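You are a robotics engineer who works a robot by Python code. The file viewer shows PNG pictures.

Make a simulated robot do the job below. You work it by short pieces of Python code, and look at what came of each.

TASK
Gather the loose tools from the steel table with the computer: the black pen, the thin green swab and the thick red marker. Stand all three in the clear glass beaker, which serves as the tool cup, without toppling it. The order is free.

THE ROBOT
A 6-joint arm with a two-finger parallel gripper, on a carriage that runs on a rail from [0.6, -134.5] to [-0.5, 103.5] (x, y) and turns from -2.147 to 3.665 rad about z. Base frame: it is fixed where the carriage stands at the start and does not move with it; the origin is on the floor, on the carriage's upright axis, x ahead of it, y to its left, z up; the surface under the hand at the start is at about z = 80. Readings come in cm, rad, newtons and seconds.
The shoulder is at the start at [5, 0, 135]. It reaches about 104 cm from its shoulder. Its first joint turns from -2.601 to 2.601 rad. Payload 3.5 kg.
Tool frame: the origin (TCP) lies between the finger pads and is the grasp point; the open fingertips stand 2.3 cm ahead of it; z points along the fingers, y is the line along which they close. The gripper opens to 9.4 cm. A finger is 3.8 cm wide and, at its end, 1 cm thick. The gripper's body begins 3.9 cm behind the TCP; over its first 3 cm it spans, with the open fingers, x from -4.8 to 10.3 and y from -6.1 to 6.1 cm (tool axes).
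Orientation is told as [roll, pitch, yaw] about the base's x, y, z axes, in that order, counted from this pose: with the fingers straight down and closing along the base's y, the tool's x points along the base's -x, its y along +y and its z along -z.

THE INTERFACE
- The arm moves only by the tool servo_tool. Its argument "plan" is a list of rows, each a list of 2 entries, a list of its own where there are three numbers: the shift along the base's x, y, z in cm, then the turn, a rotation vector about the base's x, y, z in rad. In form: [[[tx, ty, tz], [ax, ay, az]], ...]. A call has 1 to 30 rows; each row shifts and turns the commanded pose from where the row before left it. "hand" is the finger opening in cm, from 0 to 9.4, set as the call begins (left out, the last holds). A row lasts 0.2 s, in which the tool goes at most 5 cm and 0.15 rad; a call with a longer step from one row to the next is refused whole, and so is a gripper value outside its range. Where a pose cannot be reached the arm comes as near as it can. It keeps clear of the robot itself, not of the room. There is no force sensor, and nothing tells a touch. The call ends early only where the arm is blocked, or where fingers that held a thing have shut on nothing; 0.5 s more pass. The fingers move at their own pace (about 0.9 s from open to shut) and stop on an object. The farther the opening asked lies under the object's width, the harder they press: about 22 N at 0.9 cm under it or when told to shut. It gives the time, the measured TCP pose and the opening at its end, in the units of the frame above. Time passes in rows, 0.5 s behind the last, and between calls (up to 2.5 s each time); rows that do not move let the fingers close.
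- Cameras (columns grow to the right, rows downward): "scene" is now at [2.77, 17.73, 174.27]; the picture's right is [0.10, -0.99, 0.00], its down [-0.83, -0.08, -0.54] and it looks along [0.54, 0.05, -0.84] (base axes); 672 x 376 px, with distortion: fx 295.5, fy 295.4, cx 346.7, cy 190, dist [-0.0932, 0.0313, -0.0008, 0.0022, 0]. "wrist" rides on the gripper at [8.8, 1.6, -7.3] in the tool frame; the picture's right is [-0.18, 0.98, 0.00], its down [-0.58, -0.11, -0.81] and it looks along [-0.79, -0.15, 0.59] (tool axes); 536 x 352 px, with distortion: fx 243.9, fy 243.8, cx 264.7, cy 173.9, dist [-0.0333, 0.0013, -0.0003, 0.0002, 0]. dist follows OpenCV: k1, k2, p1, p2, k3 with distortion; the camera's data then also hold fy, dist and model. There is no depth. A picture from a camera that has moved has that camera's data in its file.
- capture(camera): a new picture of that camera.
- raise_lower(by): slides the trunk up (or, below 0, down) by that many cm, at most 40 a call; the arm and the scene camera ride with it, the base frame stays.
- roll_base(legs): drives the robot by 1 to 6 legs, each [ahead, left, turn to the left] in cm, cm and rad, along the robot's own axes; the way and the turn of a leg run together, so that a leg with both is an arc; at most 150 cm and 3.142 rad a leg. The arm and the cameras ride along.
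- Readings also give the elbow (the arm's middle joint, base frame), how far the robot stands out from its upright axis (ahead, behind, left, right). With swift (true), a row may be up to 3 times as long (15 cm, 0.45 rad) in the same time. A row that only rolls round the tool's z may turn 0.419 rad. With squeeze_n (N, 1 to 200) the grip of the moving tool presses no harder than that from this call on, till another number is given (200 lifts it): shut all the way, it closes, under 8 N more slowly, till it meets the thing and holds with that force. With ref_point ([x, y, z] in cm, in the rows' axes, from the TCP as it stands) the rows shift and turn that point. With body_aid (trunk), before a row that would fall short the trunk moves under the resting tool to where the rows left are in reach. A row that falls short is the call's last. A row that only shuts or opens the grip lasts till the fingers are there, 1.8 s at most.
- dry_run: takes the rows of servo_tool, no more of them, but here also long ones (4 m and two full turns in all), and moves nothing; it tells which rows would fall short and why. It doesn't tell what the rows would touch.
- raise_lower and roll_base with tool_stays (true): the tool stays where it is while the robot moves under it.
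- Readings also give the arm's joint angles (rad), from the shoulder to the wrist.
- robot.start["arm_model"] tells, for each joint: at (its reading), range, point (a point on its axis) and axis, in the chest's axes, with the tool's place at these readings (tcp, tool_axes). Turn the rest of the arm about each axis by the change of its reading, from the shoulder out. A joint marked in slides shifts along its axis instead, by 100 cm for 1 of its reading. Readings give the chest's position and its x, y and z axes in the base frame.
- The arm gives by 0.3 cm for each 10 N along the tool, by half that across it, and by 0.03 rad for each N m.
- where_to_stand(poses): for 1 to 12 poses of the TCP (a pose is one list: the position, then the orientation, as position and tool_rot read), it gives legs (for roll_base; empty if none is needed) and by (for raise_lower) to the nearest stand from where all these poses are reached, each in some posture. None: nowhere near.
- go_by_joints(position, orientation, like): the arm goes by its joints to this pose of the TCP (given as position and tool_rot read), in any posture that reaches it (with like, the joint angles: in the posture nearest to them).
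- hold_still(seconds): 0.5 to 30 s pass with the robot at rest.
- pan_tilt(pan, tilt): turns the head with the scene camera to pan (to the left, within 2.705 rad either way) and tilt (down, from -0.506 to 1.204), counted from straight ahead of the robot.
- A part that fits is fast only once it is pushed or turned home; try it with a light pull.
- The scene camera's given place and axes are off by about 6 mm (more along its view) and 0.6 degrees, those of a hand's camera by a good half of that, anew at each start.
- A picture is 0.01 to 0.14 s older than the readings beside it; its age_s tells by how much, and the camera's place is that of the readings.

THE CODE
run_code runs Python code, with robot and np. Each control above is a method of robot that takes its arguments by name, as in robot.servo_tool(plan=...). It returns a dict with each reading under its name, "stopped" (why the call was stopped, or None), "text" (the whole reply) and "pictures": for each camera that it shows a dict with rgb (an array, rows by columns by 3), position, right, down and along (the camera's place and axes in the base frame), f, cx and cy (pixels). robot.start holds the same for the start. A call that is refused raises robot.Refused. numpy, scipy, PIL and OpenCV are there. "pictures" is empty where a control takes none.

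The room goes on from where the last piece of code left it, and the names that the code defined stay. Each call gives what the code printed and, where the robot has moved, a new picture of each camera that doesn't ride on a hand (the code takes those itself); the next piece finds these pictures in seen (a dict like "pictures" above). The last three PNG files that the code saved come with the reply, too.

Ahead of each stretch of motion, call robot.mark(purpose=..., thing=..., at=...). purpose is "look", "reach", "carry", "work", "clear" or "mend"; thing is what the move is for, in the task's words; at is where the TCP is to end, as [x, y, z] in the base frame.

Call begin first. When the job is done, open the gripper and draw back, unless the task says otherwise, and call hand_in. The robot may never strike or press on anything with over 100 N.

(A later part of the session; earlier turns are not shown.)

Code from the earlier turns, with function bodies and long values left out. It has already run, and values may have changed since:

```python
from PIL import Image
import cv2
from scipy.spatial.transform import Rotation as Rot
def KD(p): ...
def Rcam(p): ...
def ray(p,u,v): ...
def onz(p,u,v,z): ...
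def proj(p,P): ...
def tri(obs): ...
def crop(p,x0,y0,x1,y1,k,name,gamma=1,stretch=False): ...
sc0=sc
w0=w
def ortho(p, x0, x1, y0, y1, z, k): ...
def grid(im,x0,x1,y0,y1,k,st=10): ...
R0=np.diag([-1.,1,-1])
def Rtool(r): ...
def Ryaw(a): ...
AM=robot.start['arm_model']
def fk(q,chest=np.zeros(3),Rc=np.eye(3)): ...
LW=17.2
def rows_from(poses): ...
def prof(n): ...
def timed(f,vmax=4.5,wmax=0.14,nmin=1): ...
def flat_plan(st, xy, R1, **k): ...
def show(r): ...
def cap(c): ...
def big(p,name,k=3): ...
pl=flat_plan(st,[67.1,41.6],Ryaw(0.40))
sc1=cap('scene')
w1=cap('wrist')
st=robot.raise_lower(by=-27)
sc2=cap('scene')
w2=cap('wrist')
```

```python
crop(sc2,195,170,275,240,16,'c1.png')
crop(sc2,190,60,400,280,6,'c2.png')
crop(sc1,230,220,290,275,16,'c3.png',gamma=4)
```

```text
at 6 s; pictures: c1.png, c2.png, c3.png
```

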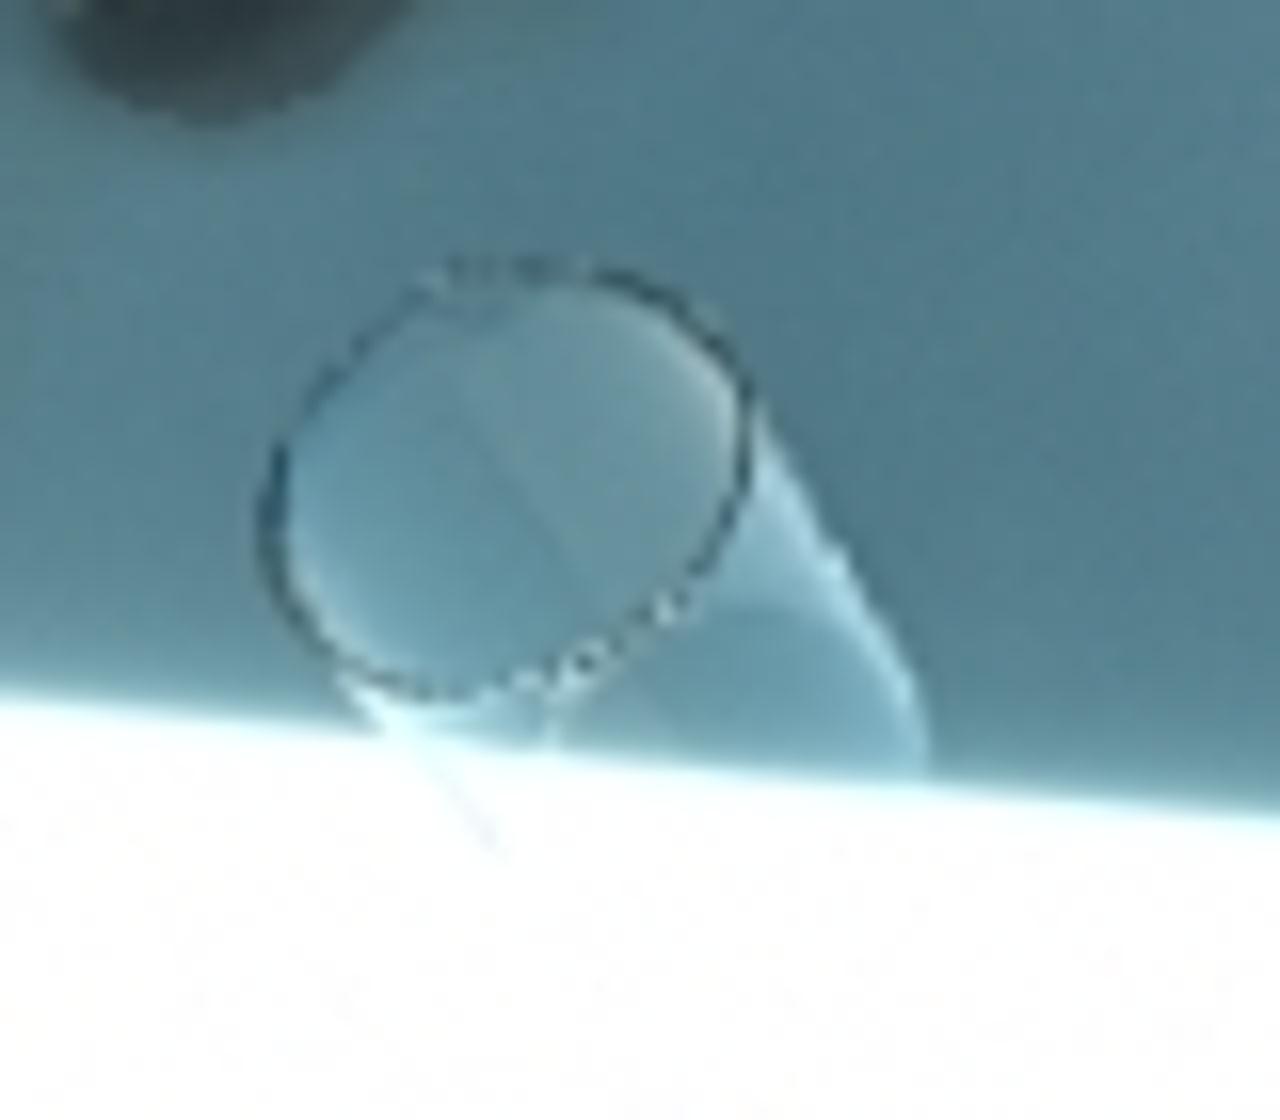

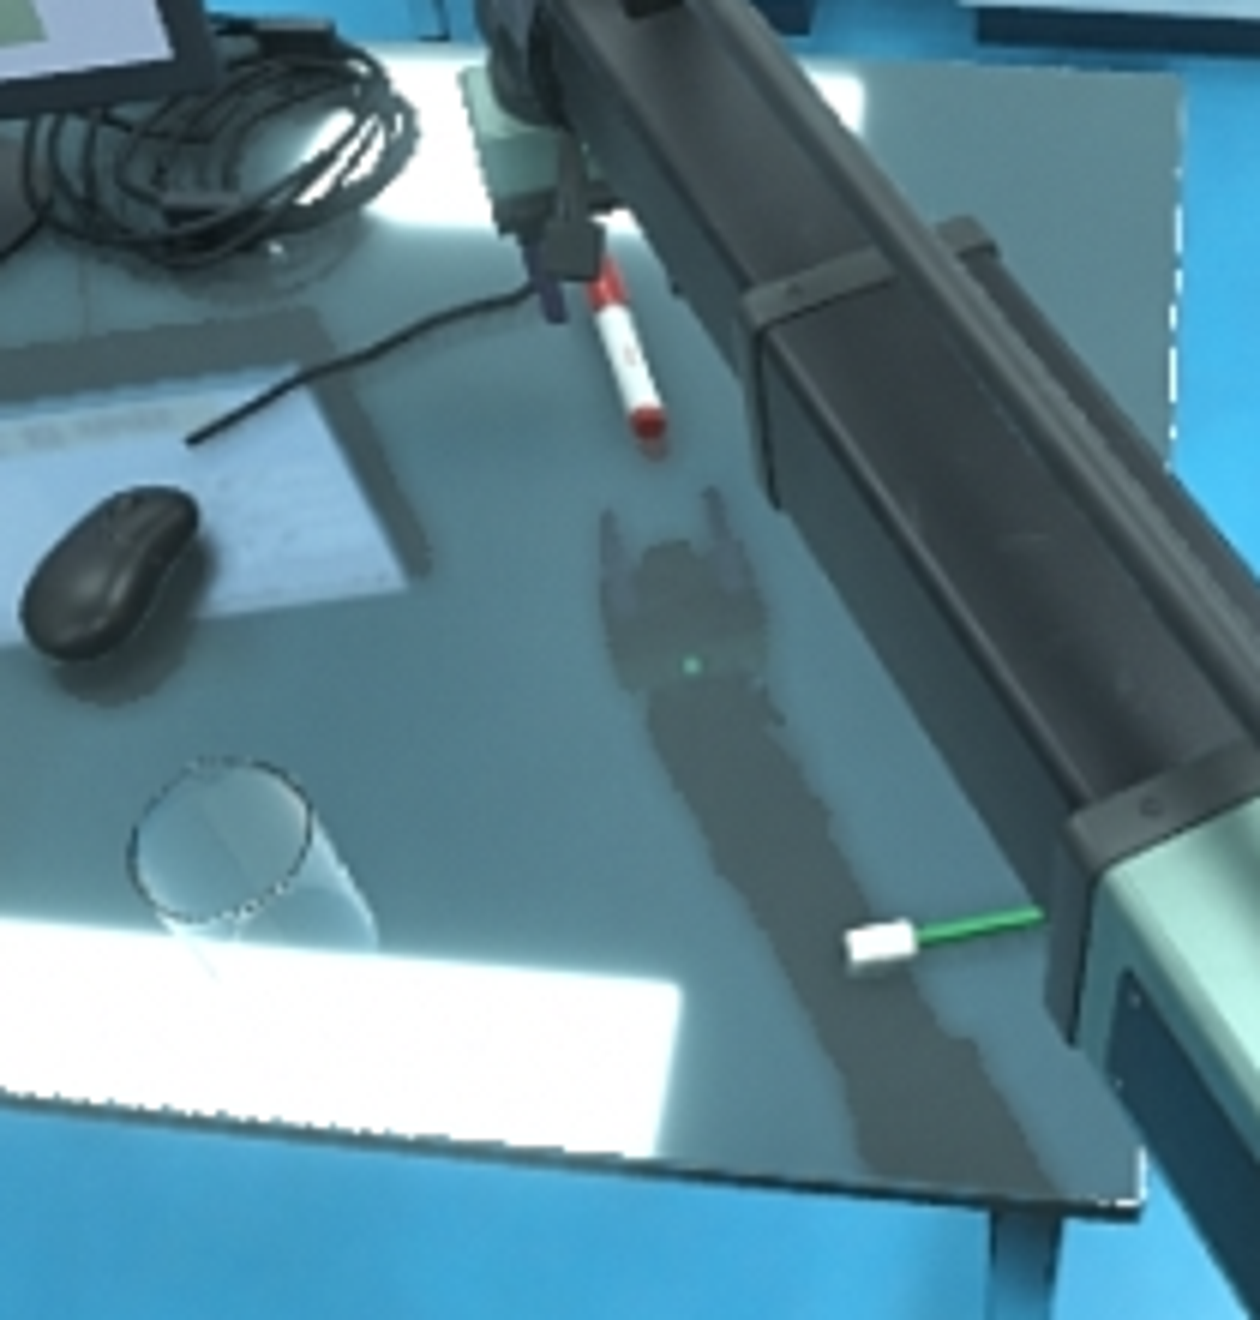

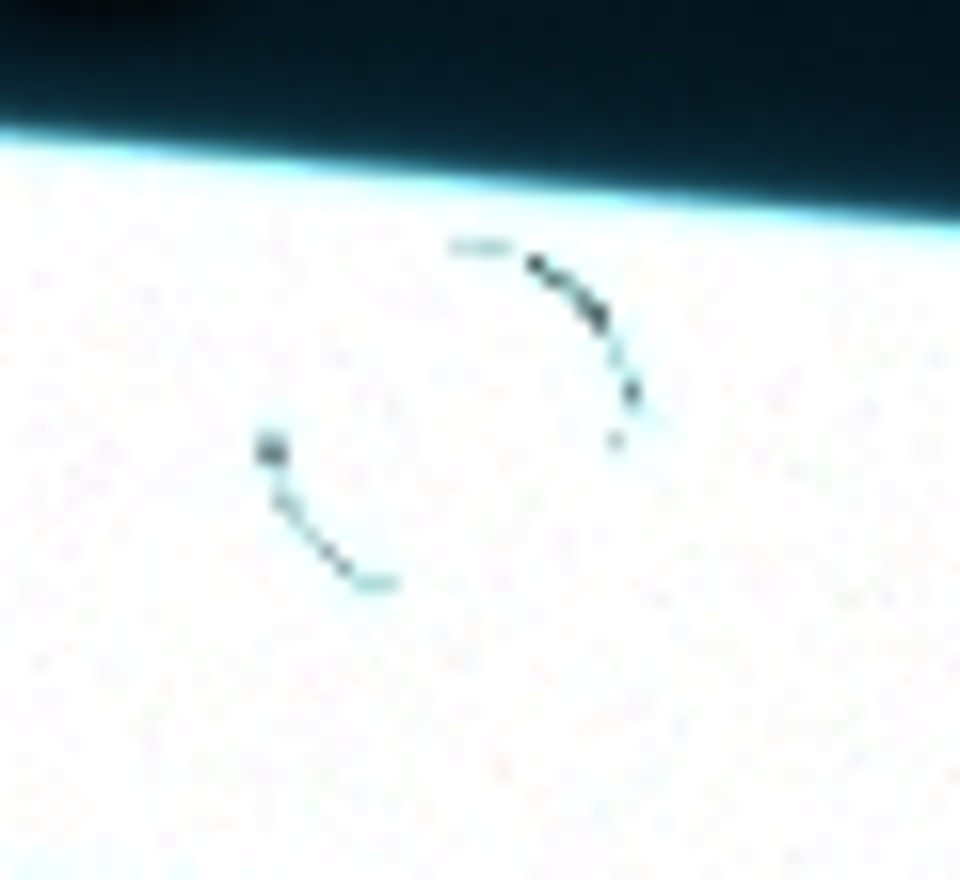

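```python
from scipy.optimize import least_squares
def px(X,Y,x0=0,y0=0,k=3): return (x0+(X+.5)/k-.5,y0+(Y+.5)/k-.5)
W0=lambda X,Y:(w0,*px(X,Y,200,40,6)); W1=lambda X,Y:(w1,*px(X,Y)); W2=lambda X,Y:(w2,*px(X,Y))
S0=lambda X,Y:(sc0,*px(X,Y,200,100,8)); S1=lambda X,Y:(sc1,*px(X,Y,170,100,6)); S2=lambda X,Y:(sc2,*px(X,Y,190,60,6))
F=dict(click=[W0(428,659),W1(576,90),W2(434,433),S0(1100,433)],
 tip=[W0(730,682),W1(793,200),W2(787,544),S1(818,270)],
 cordf=[W0(879,753),W1(867,305),S1(740,188)],
 cordn=[W0(1346,194),S1(456,495),S2(188,442)],
 mend=[W0(619,366),W2(781,44),S1(831,489),S2(650,427)],
 tfr=[W1(345,290),W2(160,611),S0(1452,208),S2(1186,74)],
 tnr=[S1(1217,1142),S2(1142,1203)],
 mon=[W1(1198,327),S1(438,209),S2(175,57)],
 swh=[S1(1021,933),S2(881,943)])
H=dict(click=(.55,.15),tip=(.5,.2),cordf=(.25,.15),cordn=(.25,.15),mend=(.9,.1),tfr=(0,.1),tnr=(0,.1),swh=(.4,.2))
def isw(p): return p['rgb'].shape[1]==536
def corr(p,e=None):
    if e is None: e=EW if isw(p) else ES
    R=Rcam(p);q=dict(p);q['position']=np.array(p['position'])+R@e[:3]
    R2=R@Rot.from_rotvec(e[3:]).as_matrix();q['right'],q['down'],q['along']=R2.T;return q
def BA(F,H,extra=None):
    names=list(F);x0=np.r_[np.zeros(12),80,np.concatenate([tri(F[n])[0] for n in names])]
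    def res(x):
        ew,es,zt=x[:6],x[6:12],x[12];o=[ew[:3]/[.25,.25,.4],ew[3:]/.005,es[:3]/[.45,.45,.8],es[3:]/.009]
        for i,n in enumerate(names):
            X=x[13+3*i:16+3*i]
            for p,u,v in F[n]: o.append((proj(corr(p,ew if isw(p) else es),X)[0]-[u,v])/.5)
            if n in H:o.append([(X[2]-zt-H[n][0])/H[n][1]])
        if extra: o.append(extra(ew,es,zt))
        return np.concatenate(o)
    s=least_squares(res,x0,loss='soft_l1');x=s.x
    sd=np.sqrt(np.diag(np.linalg.inv(s.jac.T@s.jac)))
    print('ew',x[:6].round(3),'\nes',x[6:12].round(3),'\nzt',x[12].round(2),'+-',sd[12].round(2),'cost',s.cost)
    P={}
    for i,n in enumerate(names):
        P[n]=X=x[13+3*i:16+3*i]
        print(n,X.round(2),sd[13+3*i:16+3*i].round(2),[tuple((proj(corr(p,x[:6] if isw(p) else x[6:12]),X)[0]-[u,v]).round(1).tolist()) for p,u,v in F[n]])
    return x[:6],x[6:12],x[12],P
EW,ES,ZT,P=BA(F,H)
rim2=[px(a,b,195,170,16) for a,b in [(530,266),(620,280),(680,310),(745,400),(742,490),(700,570),(590,660),(440,695),(370,678),(295,610),(270,530),(282,460),(335,378),(460,270)]]
rim1=[px(a,b,230,220,16) for a,b in [(480,247),(535,263),(595,313),(632,390),(271,450),(283,500),(328,551),(378,584)]]
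def fitrim(obs,x0):
    def res(x): return np.array([np.linalg.norm(onz(corr(p),u,v,x[2])[:2]-x[:2])-x[3] for p,L in obs for u,v in L])
    s=least_squares(res,x0);print(s.x.round(2),s.fun.round(2));return s.x
BK=fitrim([(sc2,rim2),(sc1,rim1)],[35,49,90,3.7])
def circ(c,z,r,n=72): a=np.linspace(0,2*np.pi,n);return np.c_[c[0]+r*np.cos(a),c[1]+r*np.sin(a),np.full(n,z)]
def over(p,x0,y0,x1,y1,k,name,sets,gamma=1):
    a=(255*(p['rgb'][y0:y1,x0:x1]/255.)**gamma).astype(np.uint8)
    im=np.array(Image.fromarray(a).resize(((x1-x0)*k,(y1-y0)*k),Image.BICUBIC))
    for S,col in zip(sets,[(255,0,0),(255,255,0),(255,0,255),(0,255,0),(255,128,0)]*3):
        for u,v in proj(corr(p),S):
            if abs(u)<5000 and abs(v)<5000: cv2.circle(im,(int((u-x0+.5)*k),int((v-y0+.5)*k)),2,col,-1)
    Image.fromarray(im).save(name)
over(sc2,195,170,275,240,16,'c1.png',[circ(BK,BK[2],BK[3]),circ(BK,ZT,BK[3])])
```

```text
ew [-0.082  0.187  0.133  0.    -0.005 -0.01 ] 
es [-0.571  0.371  0.697  0.    -0.008  0.003] 
zt 80.24 +- 0.38 cost 16.500174009110214
click [79.78 30.87 80.75] [0.38 0.28 0.38] [(-0.2, 0.1), (-0.0, -0.3), (0.2, 0.2), (0.2, -0.1)]
tip [83.77 44.45 80.69] [0.34 0.28 0.38] [(0.3, -0.0), (-0.4, -0.2), (0.2, 0.1), (0.3, -0.4)]
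cordf [90.79 51.66 80.48] [0.34 0.31 0.4 ] [(0.0, 0.2), (-0.0, 0.0), (-0.0, 0.4)]
cordn [62.59 64.66 80.48] [0.29 0.27 0.4 ] [(0.0, 0.0), (0.1, 0.1), (-0.1, -0.0)]
mend [64.91 40.34 81.14] [0.3  0.23 0.39] [(-0.3, -0.1), (-0.0, 0.0), (-0.2, 0.1), (-0.3, 0.1)]
tfr [98.04 13.69 80.27] [0.49 0.35 0.38] [(0.0, 0.3), (-0.0, -0.2), (-0.1, -0.2), (0.0, 0.4)]
tnr [26.84 13.58 80.24] [0.41 0.37 0.39] [(-0.1, -0.2), (0.0, 0.2)]
mon [80.14 67.9  91.19] [0.37 0.41 0.55] [(0.0, -0.1), (0.3, -5.1), (-0.2, 0.3)]
swh [37.   24.95 80.64] [0.38 0.33 0.43] [(-0.1, 0.0), (0.1, -0.0)]
[33.6  49.15 90.85  3.43] [ 0.1  -0.05 -0.09 -0.02  0.02  0.04  0.07  0.11  0.07 -0.04 -0.05 -0.06
 -0.1   0.32  0.06 -0.07 -0.18 -0.    0.   -0.02 -0.12  0.  ]
at 6 s; pictures: c1.png
```

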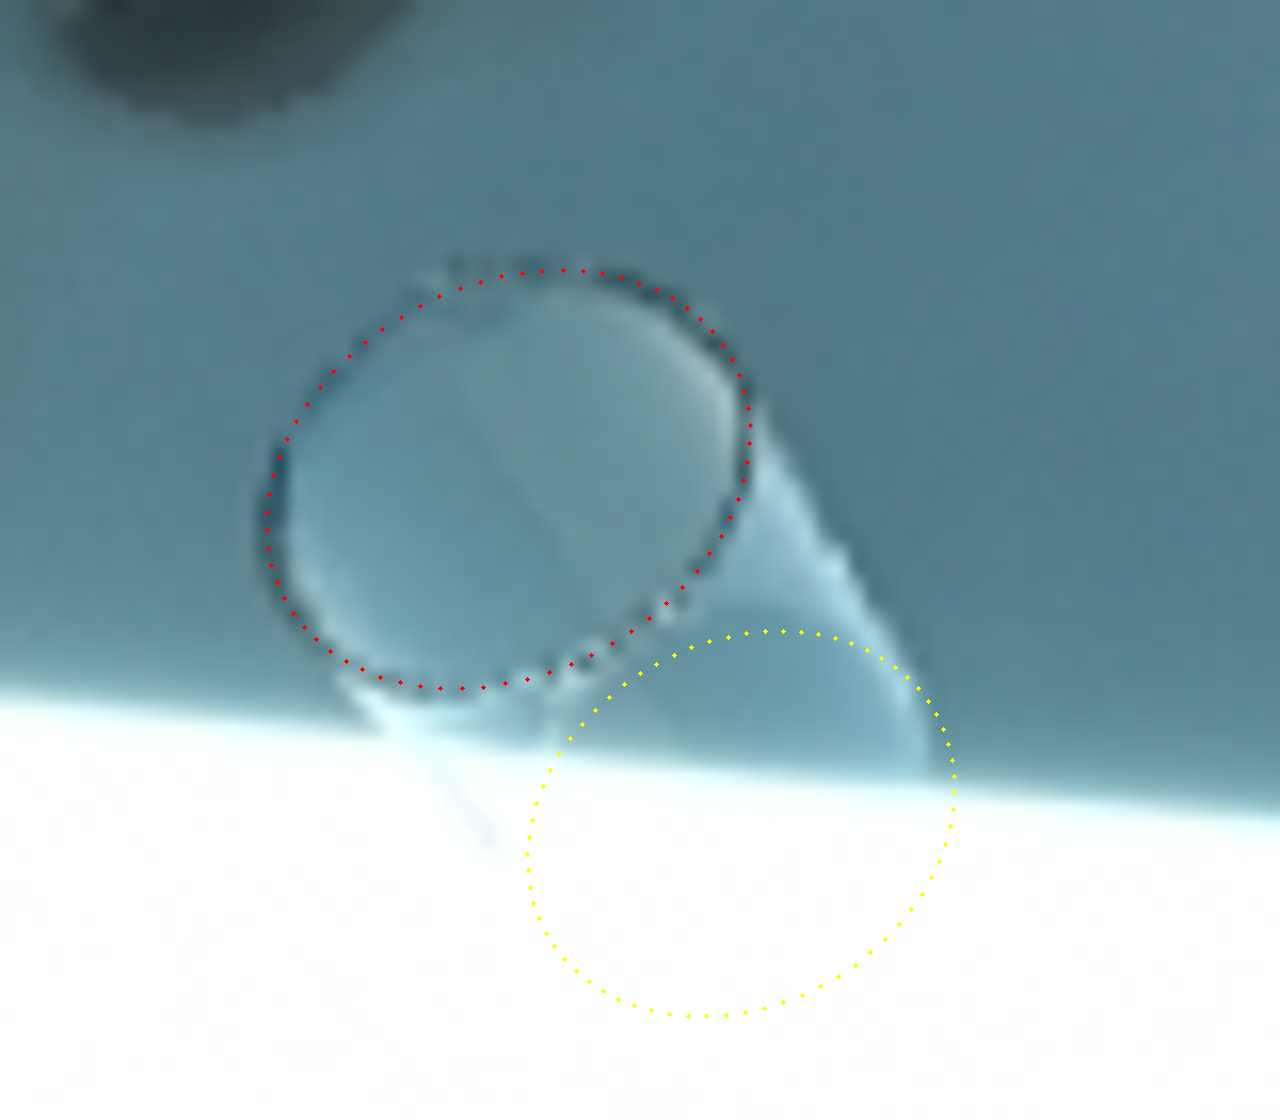

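```python
def tile(items,name,k=10,gamma=.8):
    ims=[np.array(Image.fromarray((255*(p['rgb'][y0:y0+h,x0:x0+w_]/255.)**gamma).astype(np.uint8)).resize((w_*k,h*k),Image.BICUBIC)) for p,x0,y0,w_,h in items]
    Image.fromarray(np.hstack(ims)).save(name)
tile([(w0,130,90,80,90),(w0,345,60,80,90)],'c1.png')
tile([(w2,170,85,80,90),(w2,300,65,80,90)],'c2.png')
tile([(sc2,265,85,75,90)],'c3.png',k=14)
for X,Y in [(781,44),(866,466)]:
    print(onz(corr(w2),*px(X,Y),ZT+.9))
print(onz(corr(w1),*px(838,109),ZT+.9))
```

```text
[64.90206161 40.33915531 81.13761421]
[77.6227591  46.03380073 81.13761421]
[77.44766595 45.82738013 81.13761421]
at 6 s; pictures: c1.png, c2.png, c3.png
```

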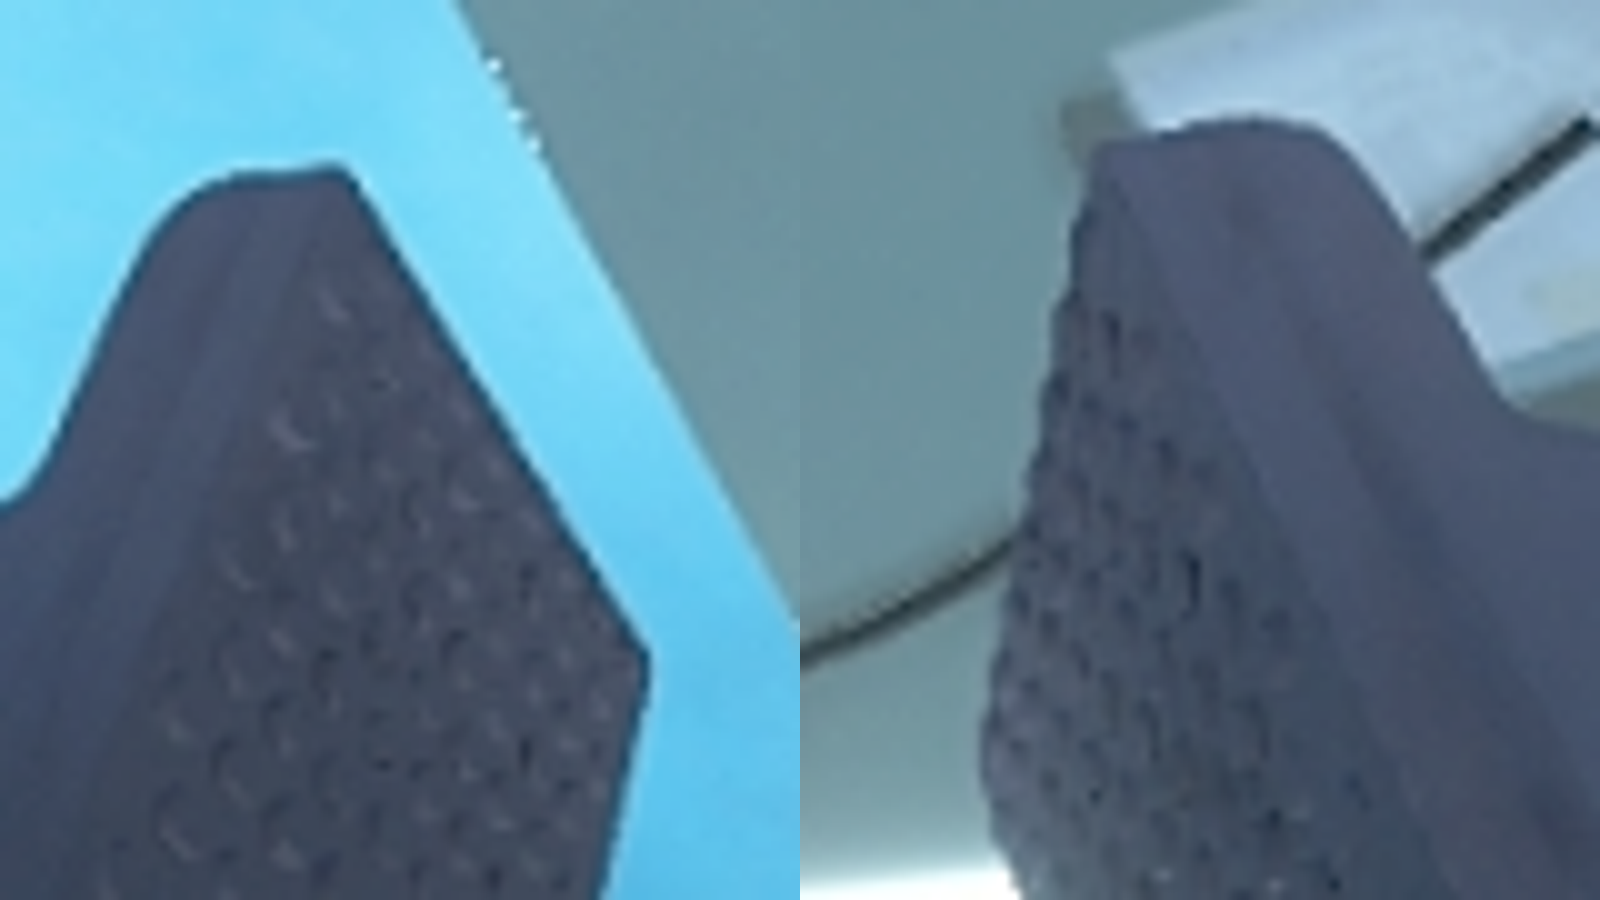

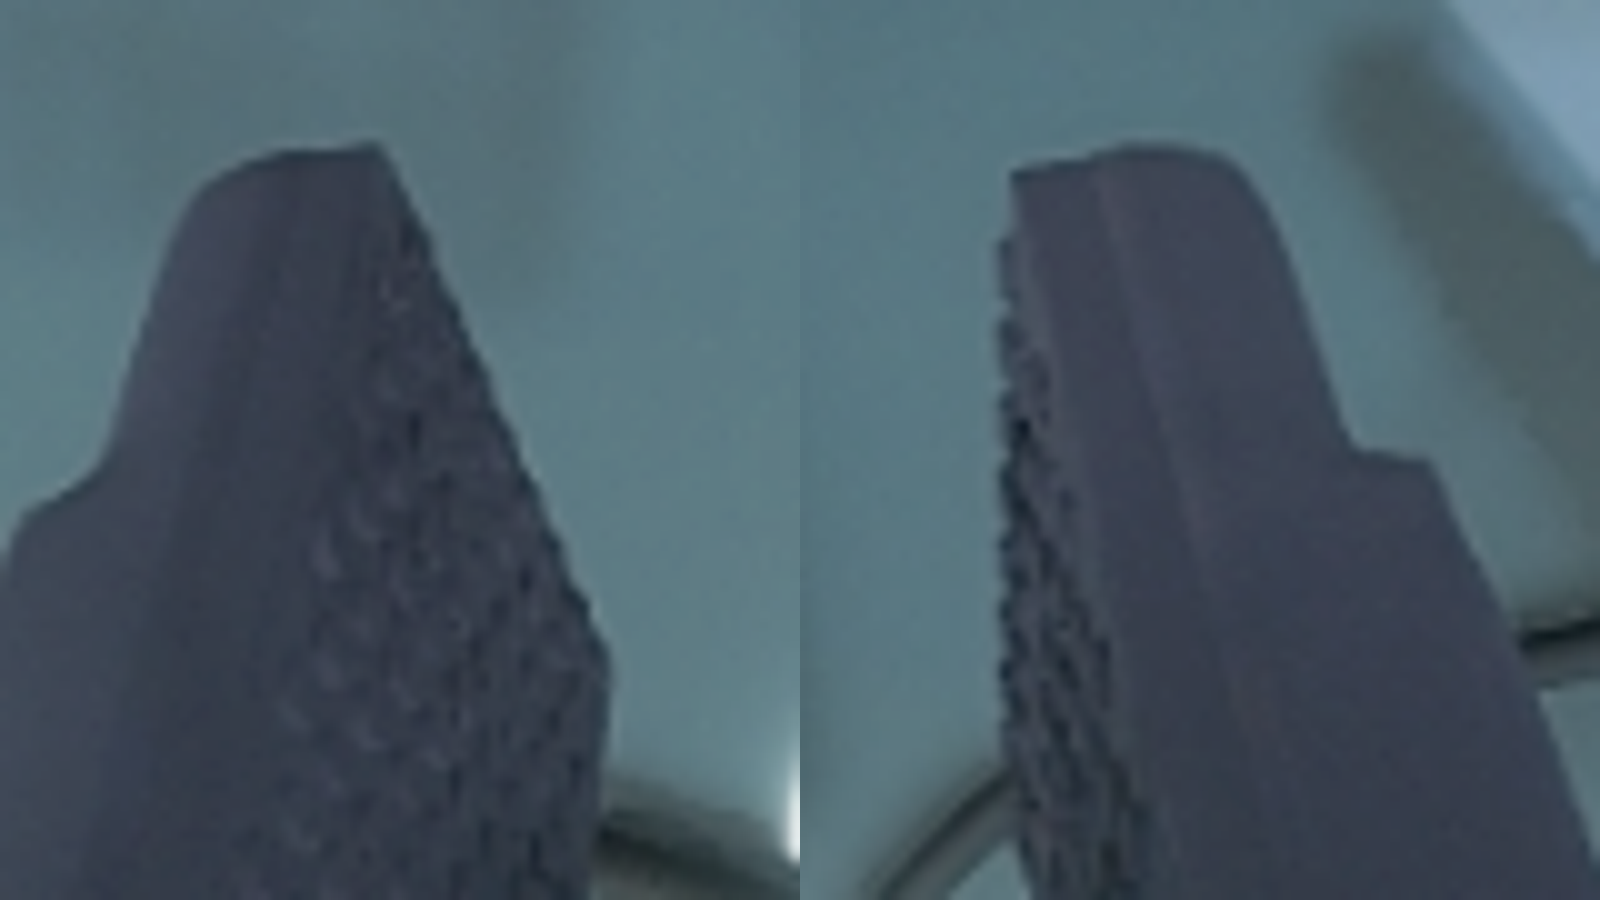

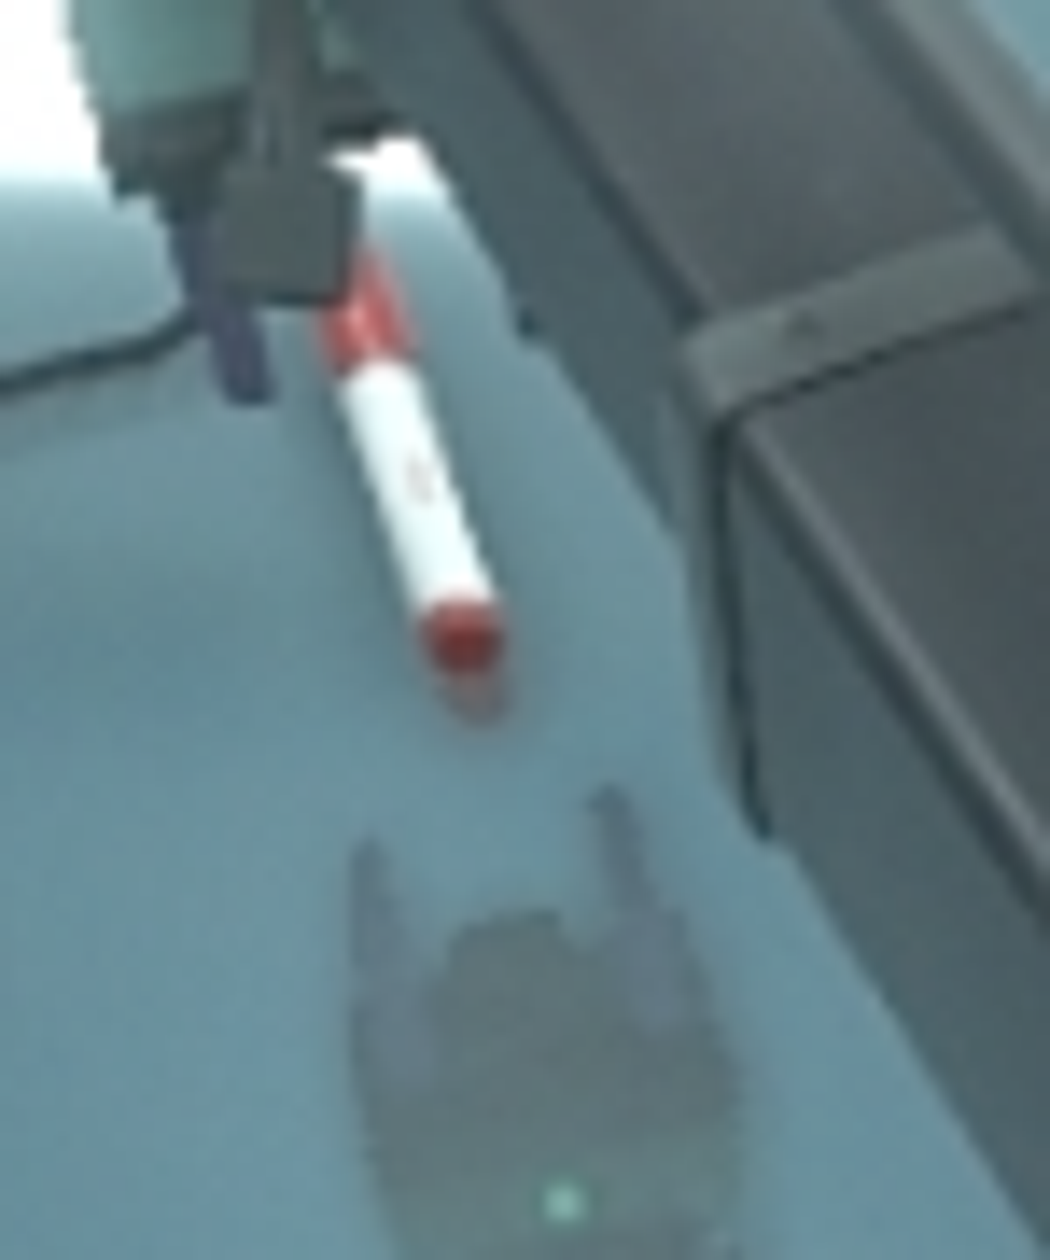

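```python
st2=st; st0=robot.start
def T(s,v): return np.array(s['position'])+Rtool(s)@np.array(v,float)
FC=[(w0,st0,+1,-1,px(346,165,130,90,10)),(w0,st0,-1,-1,px(652,655,130,90,10)),(w0,st0,+1,+1,px(1095-800,146,345,60,10)),(w0,st0,-1,+1,px(980-800,765,345,60,10)),
    (w2,st2,+1,-1,px(379,141,170,85,10)),(w2,st2,-1,-1,px(612,655,170,85,10)),(w2,st2,+1,+1,px(1012-800,172,300,65,10))]
def fing(ew,a,g,z):
    return np.concatenate([(proj(corr(p,ew),T(s,[sx*a,sy*(s['grip_width']/2+g),z]))[0]-uv) for p,s,sx,sy,uv in FC])
s_=least_squares(lambda x:np.r_[fing(np.r_[x[:3],EW[3:]],x[3],x[4],2.25)/.8,x[:3]/[.25,.25,.4]],[0,0,0,1.8,0]);print(s_.x.round(3),s_.fun.round(1))
a_,g_=s_.x[3:]
F['tfr']=F['tfr'];F['mon']=[F['mon'][0],F['mon'][2]]
def ex(ew,es,zt):
    tipL=T(st2,[1.85,st2['grip_width']/2+.45,2.3]); rl=T(st2,[-1.85,st2['grip_width']/2+.45,2.3]); rr=T(st2,[-1.85,-st2['grip_width']/2-.45,2.3])
    m=lambda p:np.array([p[0],p[1],2*zt-p[2]])
    c=corr(sc2,es)
    return np.r_[fing(ew,a_,g_,2.25)/1.5,(proj(c,tipL)[0]-px(250,403,265,85,14))/.6,(proj(c,m(rl))[0]-px(370,838,265,85,14))/.8,(proj(c,m(rr))[0]-px(605,785,265,85,14))/.8]
EW,ES,ZT,P=BA(F,H,ex);print(ex(EW,ES,ZT).round(1))
BK=fitrim([(sc2,rim2),(sc1,rim1)],[35,49,90,3.7])
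ma,mb=[onz(corr(w2),*px(X,Y),ZT+.9) for X,Y in [(781,44),(865,463)]]
print(ma,mb,np.linalg.norm(mb-ma),np.arctan2(*(mb-ma)[1::-1]))
```

```text
[-0.081  0.228  0.615  1.811  0.086] [-0.4  1.6 -0.3  0.7 -1.   1.2 -0.5 -0.5  0.5 -0.7  0.3  0.1  1.2 -2.
 -0.3  0.9  1.5]
ew [-0.121  0.239  0.586  0.001 -0.001 -0.011] 
es [-3.520e-01  2.280e-01  1.134e+00  1.000e-03 -1.100e-02 -0.000e+00] 
zt 80.01 +- 0.12 cost 10.763695828397704
click [80.16 31.02 80.52] [0.18 0.09 0.14] [(-0.1, 0.2), (-0.1, -0.3), (0.2, 0.1), (0.2, -0.2)]
tip [84.11 44.61 80.47] [0.19 0.09 0.16] [(0.3, 0.0), (-0.5, -0.2), (0.2, 0.0), (0.4, -0.5)]
cordf [91.1  51.86 80.25] [0.2  0.13 0.18] [(0.1, 0.2), (-0.0, 0.0), (0.1, 0.4)]
cordn [62.84 64.73 80.25] [0.19 0.16 0.19] [(0.1, -0.1), (0.2, -0.0), (0.0, -0.1)]
mend [65.29 40.42 80.89] [0.08 0.05 0.15] [(-0.2, 0.0), (-0.0, -0.0), (-0.1, -0.1), (-0.3, -0.1)]
tfr [98.48 13.94 80.03] [0.26 0.15 0.13] [(0.0, 0.2), (-0.0, -0.2), (-0.1, -0.2), (-0.0, 0.3)]
tnr [27.25 13.53 80.01] [0.23 0.25 0.15] [(-0.0, -0.2), (0.0, 0.1)]
mon [80.35 67.97 91.05] [0.31 0.36 0.43] [(-0.1, -0.0), (-0.1, -0.0)]
swh [37.36 24.94 80.41] [0.21 0.21 0.23] [(-0.1, 0.0), (0.1, -0.0)]
[-0.1  0.7 -0.2  0.3 -0.7  1.  -0.5 -0.1  0.4 -0.4  0.1 -0.   0.6 -0.8
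  0.5  0.5 -0.9  0.5 -0.9  0.3]
[33.9  49.15 90.53  3.44] [ 0.1  -0.05 -0.08 -0.02  0.02  0.04  0.07  0.11  0.07 -0.05 -0.05 -0.06
 -0.1   0.32  0.06 -0.07 -0.18 -0.    0.01 -0.02 -0.12 -0.  ]
[65.28333873 40.42171788 80.90700241] [77.82650755 46.08309214 80.90700241] 13.76162209848565 0.4239770144244219
at 6 s; pictures: none, as the robot has not moved
```

```python
d=(mb-ma)/np.linalg.norm(mb-ma); g=ma+1.2*d
robot.mark(purpose='reach',thing='thick red marker',at=[g[0],g[1],82.55])
st=robot.servo_tool(plan=flat_plan(st,g,Ryaw(0.424))); show(st)
st=robot.raise_lower(by=82.55-st['position'][2]); show(st)
w3=cap('wrist');sc3=cap('scene');st3=st
if st['stopped'] is None:
    st=robot.servo_tool(plan=[[[0,0,0],[0,0,0]]],hand=0); show(st)
w4=cap('wrist');st4=st
big(w3,'c1.png',2);big(w4,'c2.png',2);crop(sc3,175,150,265,230,14,'c3.png')
```

```text
{'clock': 6.5, 'position': [66.46, 40.83, 90.83], 'tool_rot': [0.003, 0.002, 0.419], 'grip_width': 4.95, 'joint angles': [-0.586, 0.0, 0.175, 0.164, 0.003, -1.574, 0.168], 'chest position': [-0.06, 0.09, 108.07], 'stopped': None}
{'clock': 8.0, 'position': [66.52, 40.93, 82.59], 'tool_rot': [0.001, 0.004, 0.42], 'grip_width': 4.95, 'joint angles': [-0.586, 0.0, 0.175, 0.164, 0.003, -1.574, 0.168], 'chest position': [0.07, -0.01, 99.69], 'stopped': None}
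{'clock': 9.2, 'position': [66.56, 40.95, 82.59], 'tool_rot': [0.003, 0.005, 0.418], 'grip_width': 1.58, 'joint angles': [-0.586, 0.0, 0.175, 0.164, 0.003, -1.574, 0.168], 'chest position': [0.07, -0.01, 99.7], 'stopped': None}
at 9 s; pictures: scene, c1.png, c2.png, c3.png
```

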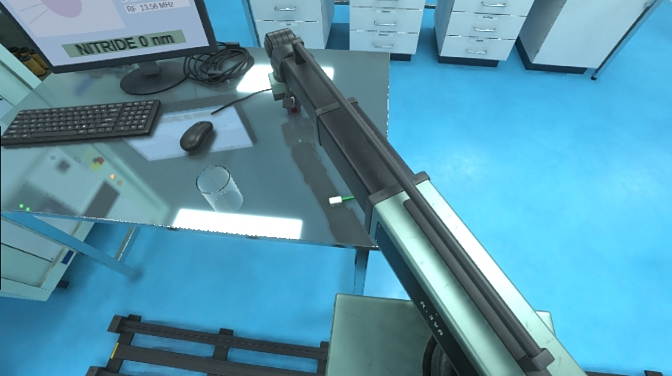

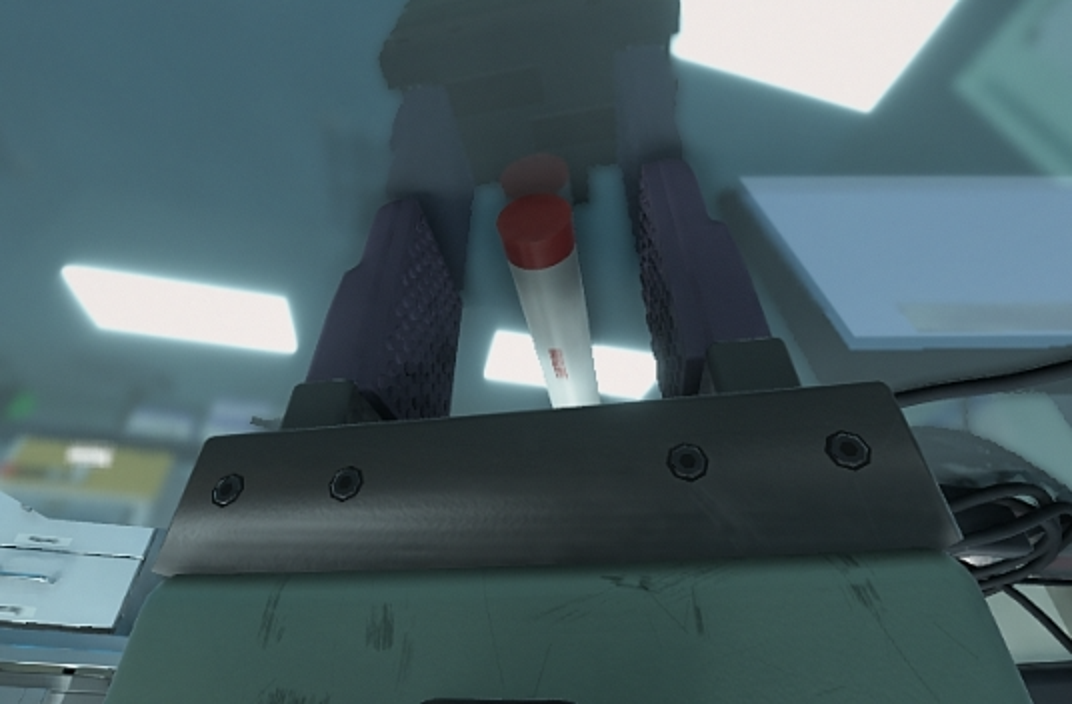

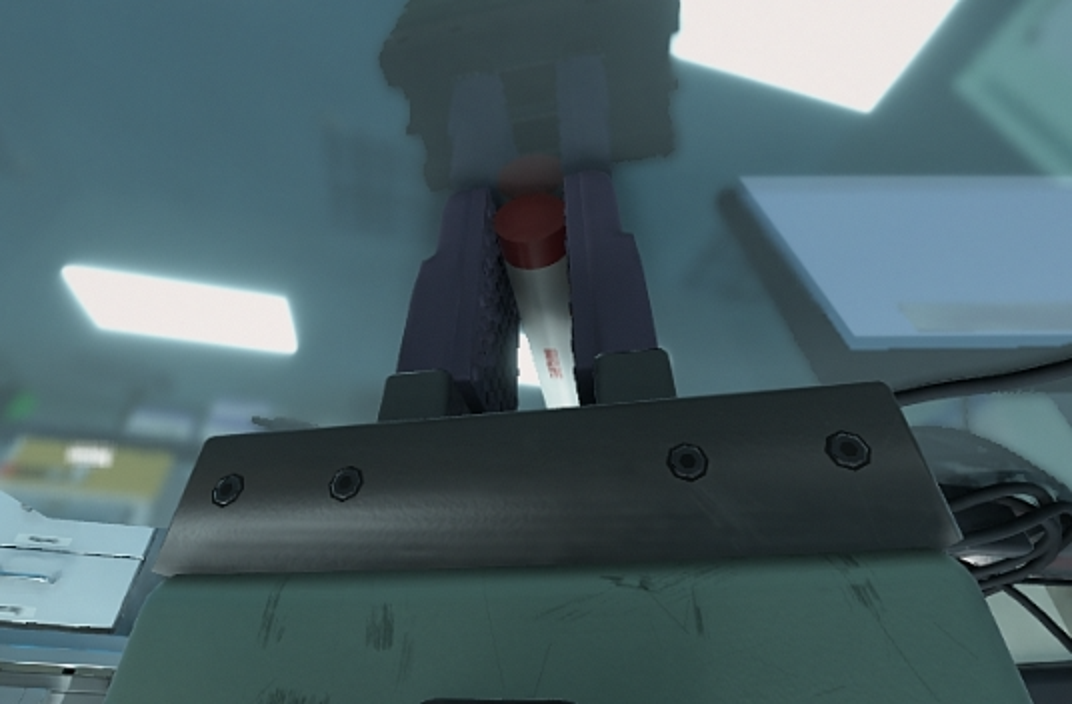

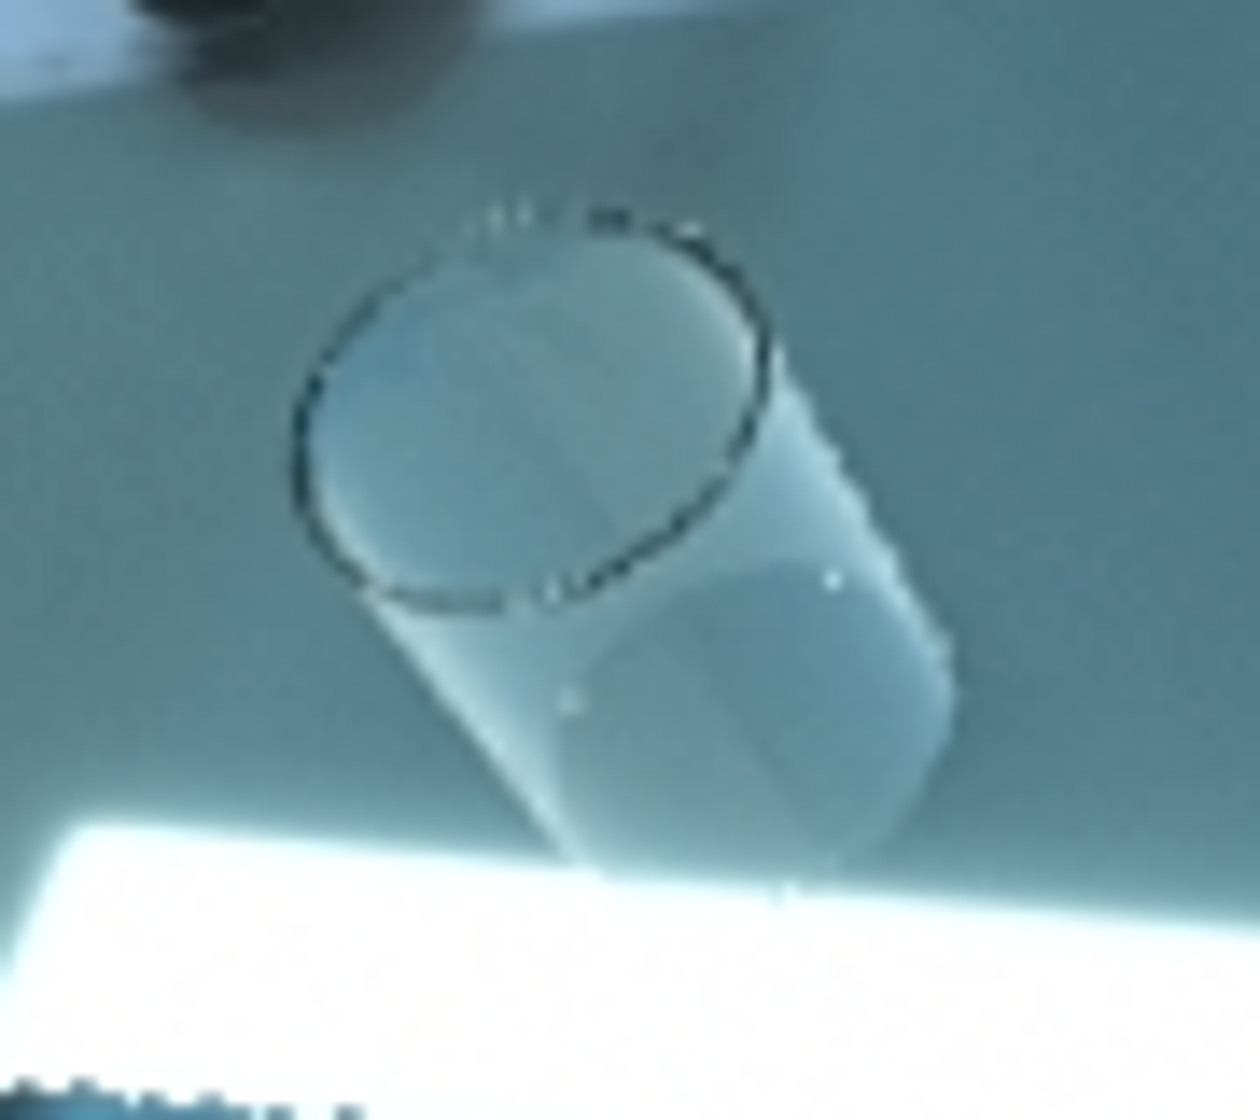

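```python
rim3=[px(a,b,175,150,14) for a,b in [(610,218),(690,243),(735,285),(765,360),(745,435),(680,525),(600,580),(470,607),(400,598),(325,545),(300,460),(315,385),(365,315)]]
BK=fitrim([(sc3,rim3),(sc2,rim2[:-1]),(sc1,rim1)],[35,49,90,3.7])
over(sc3,175,150,265,230,14,'c1.png',[circ(BK,BK[2],BK[3]),circ(BK,80.3,BK[3]-.15)])
def toTool(s,X): return Rtool(s).T@(np.array(X)-np.array(s['position']))
e=onz(corr(w4),*px(531,217,k=2),80.9);print(e,toTool(st4,e))
print(onz(corr(sc1),*px(997,940,170,100,6),80.4),onz(corr(sc1),*px(1047,928,170,100,6),80.4),onz(corr(sc1),*px(1228,895,170,100,6),80.2))
crop(sc1,325,235,390,275,20,'c2.png')
```

```text
[34.15 49.43 89.93  3.45] [ 0.02 -0.03 -0.07  0.   -0.04  0.02  0.07  0.03  0.05  0.01 -0.05  0.
 -0.    0.22  0.05 -0.02 -0.   -0.   -0.01  0.    0.05  0.03 -0.05 -0.01
  0.01 -0.    0.04 -0.07 -0.15  0.06 -0.03 -0.04 -0.12  0.03]
[65.22008209 40.27774794 80.9       ] [ 1.48897543 -0.07554749  1.69724706]
[36.84099576 26.17468289 80.4       ] [37.81504358 23.52706637 80.4       ] [40.82988689 13.74709799 80.2       ]
at 9 s; pictures: c1.png, c2.png
```

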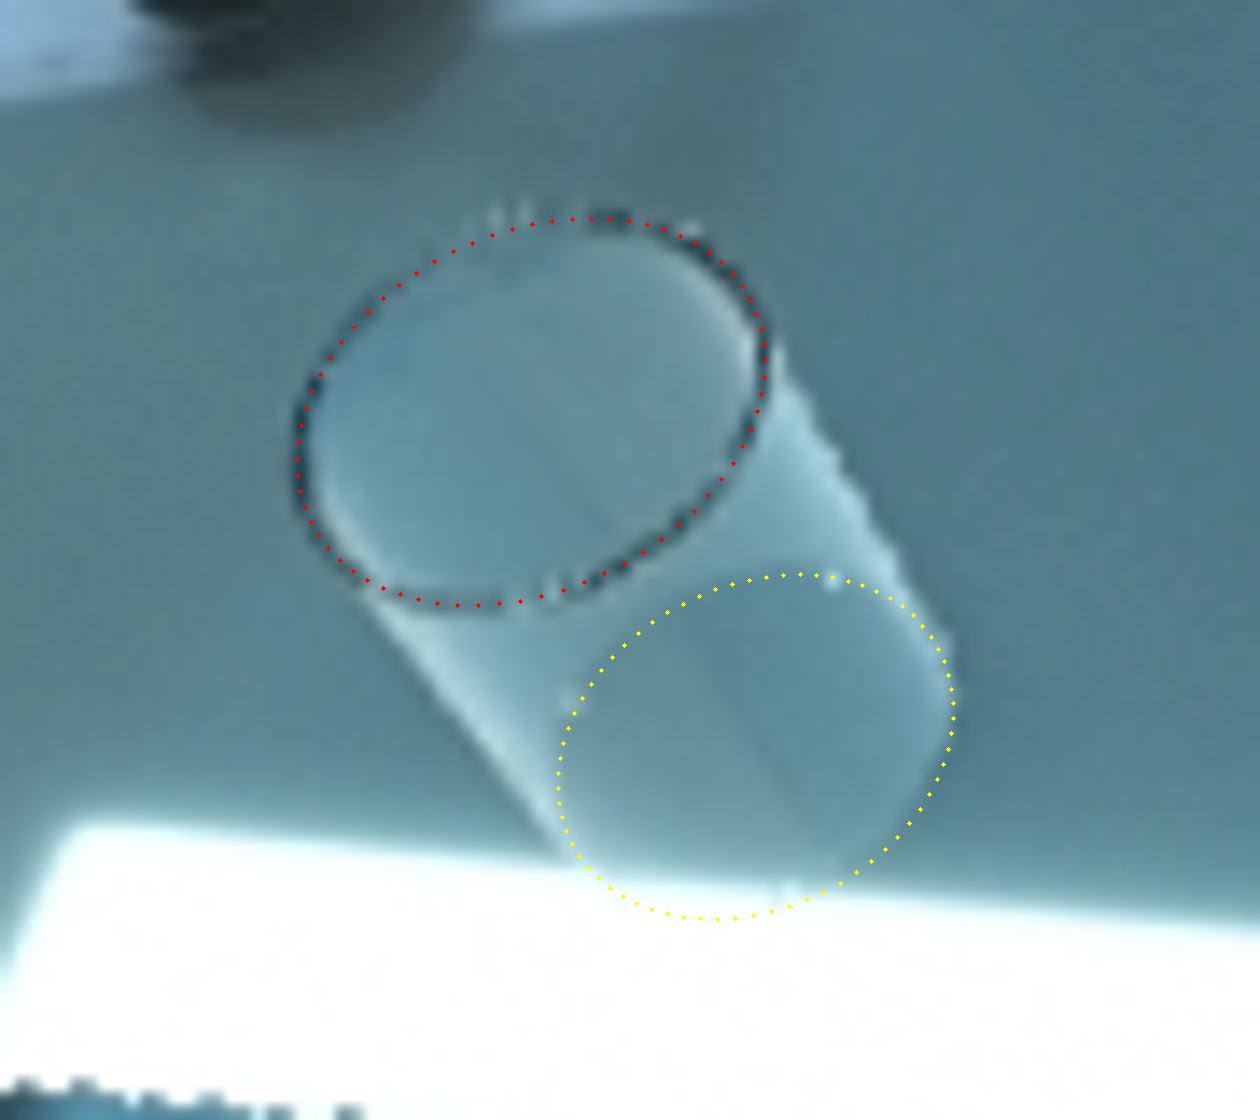

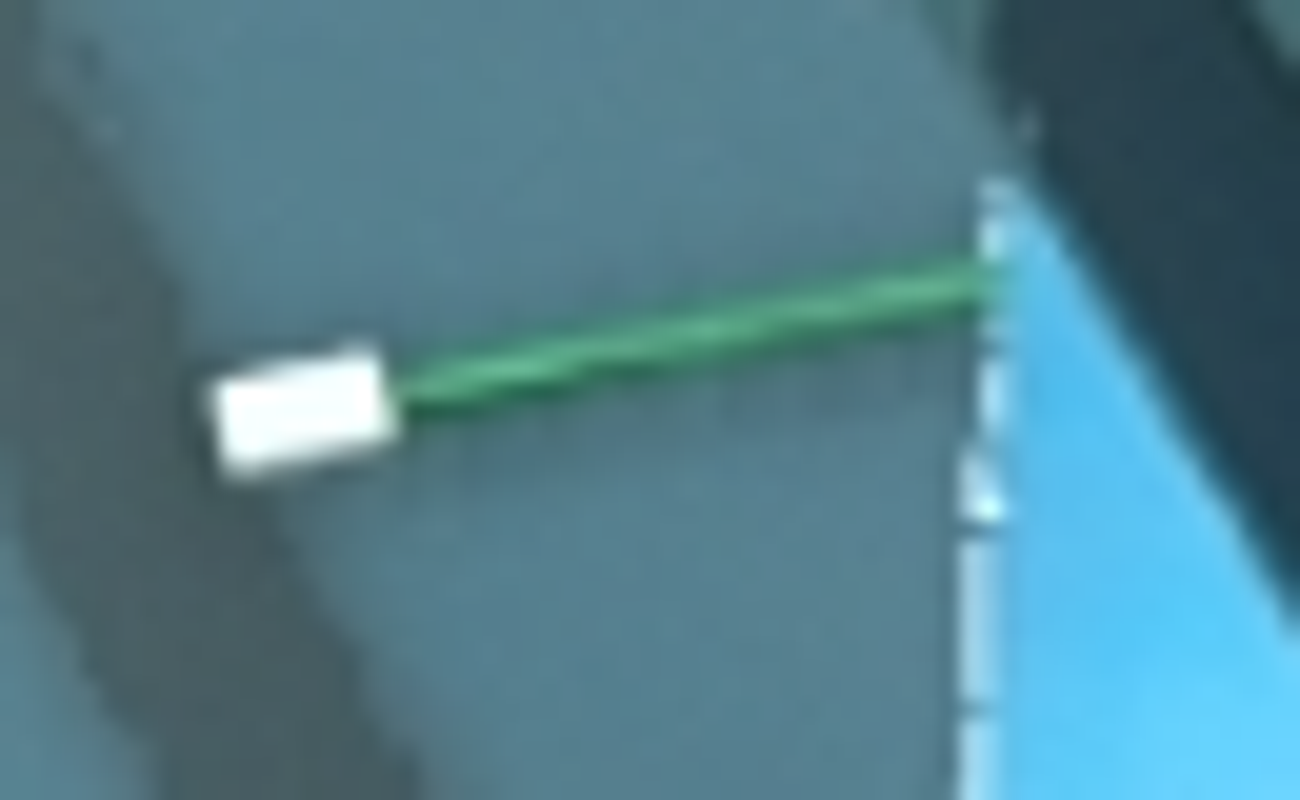

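```python
BC=np.array([34.2,49.5]);RIM=89.9
def Rside(psi,beta,gam=0):
    h=np.array([np.cos(psi),np.sin(psi),0]);up=np.array([0,0,1.])
    z=h*np.cos(beta)-up*np.sin(beta);x=up*np.cos(beta)+h*np.sin(beta)
    return np.stack([x,np.cross(z,x),z],1)@Rot.from_euler('z',gam).as_matrix()
def trace(st,rows):
    p=np.array(st['position']);R=Rtool(st);o=[]
    for t,a in rows:
        p=p+t;R=Rot.from_rotvec(a).as_matrix()@R;o.append((p,R))
    return o
psi=np.radians(125);Rr=Rside(psi,np.radians(14));h=np.array([np.cos(psi),np.sin(psi)])
low=np.array([-12.3,0,1.7])
tgt=np.r_[BC-1.5*h,80.55]-Rr@low;print(tgt)
robot.mark(purpose='carry',thing='thick red marker',at=tgt.round(1).tolist())
st=robot.raise_lower(by=10.5);show(st)
w5=cap('wrist');big(w5,'c1.png',2)
pl=flat_plan(st,tgt,Rr,wmax=.13)
for p,R in trace(st,pl):
    e=p+R@low;print(p.round(1),e.round(1),round(np.linalg.norm(e[:2]-BC),1))
print(robot.dry_run(plan=pl)['text'])
```

```text
[34.29972396 49.35757943 92.89590466]
{'clock': 10.9, 'position': [66.5, 40.83, 93.04], 'tool_rot': [0.004, 0.006, 0.417], 'grip_width': 1.58, 'joint angles': [-0.586, 0.0, 0.175, 0.164, 0.003, -1.574, 0.168], 'chest position': [-0.05, 0.13, 110.31], 'stopped': None}
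[65.7 40.9 93. ] [77.  45.6 91. ] 43.0
[64.2 40.9 93.1] [75.6 45.3 90.6] 41.6
[61.9 41.1 93.2] [73.3 44.9 90.1] 39.4
[59.  41.4 93.5] [70.3 44.4 89.4] 36.5
[56.1 41.9 94. ] [67.2 44.1 88.9] 33.5
[53.3 42.4 94.6] [64.1 43.9 88.6] 30.4
[50.7 42.9 95.3] [61.  43.8 88.4] 27.4
[48.2 43.6 96.2] [57.8 43.9 88.3] 24.3
[45.9 44.3 97.1] [54.8 44.1 88.5] 21.3
[43.7 45.  98.2] [51.8 44.4 88.7] 18.3
[41.8 45.7 99.3] [48.8 44.8 89.1] 15.4
[ 40.   46.5 100.5] [46.  45.3 89.7] 12.5
[ 38.4  47.2 101.7] [43.3 45.8 90.4] 9.8
[ 37.   47.9 103. ] [40.7 46.5 91.2] 7.2
[ 35.8  48.5 104.2] [38.3 47.2 92.2] 4.7
[ 35.   49.  105.2] [36.6 47.7 92.9] 3.0
[ 34.5  49.2 105.8] [35.6 48.1 93.5] 2.0
[ 34.3  49.4 106.1] [35.1 48.3 93.7] 1.5
every row is in reach
at 11 s; pictures: scene, c1.png
```

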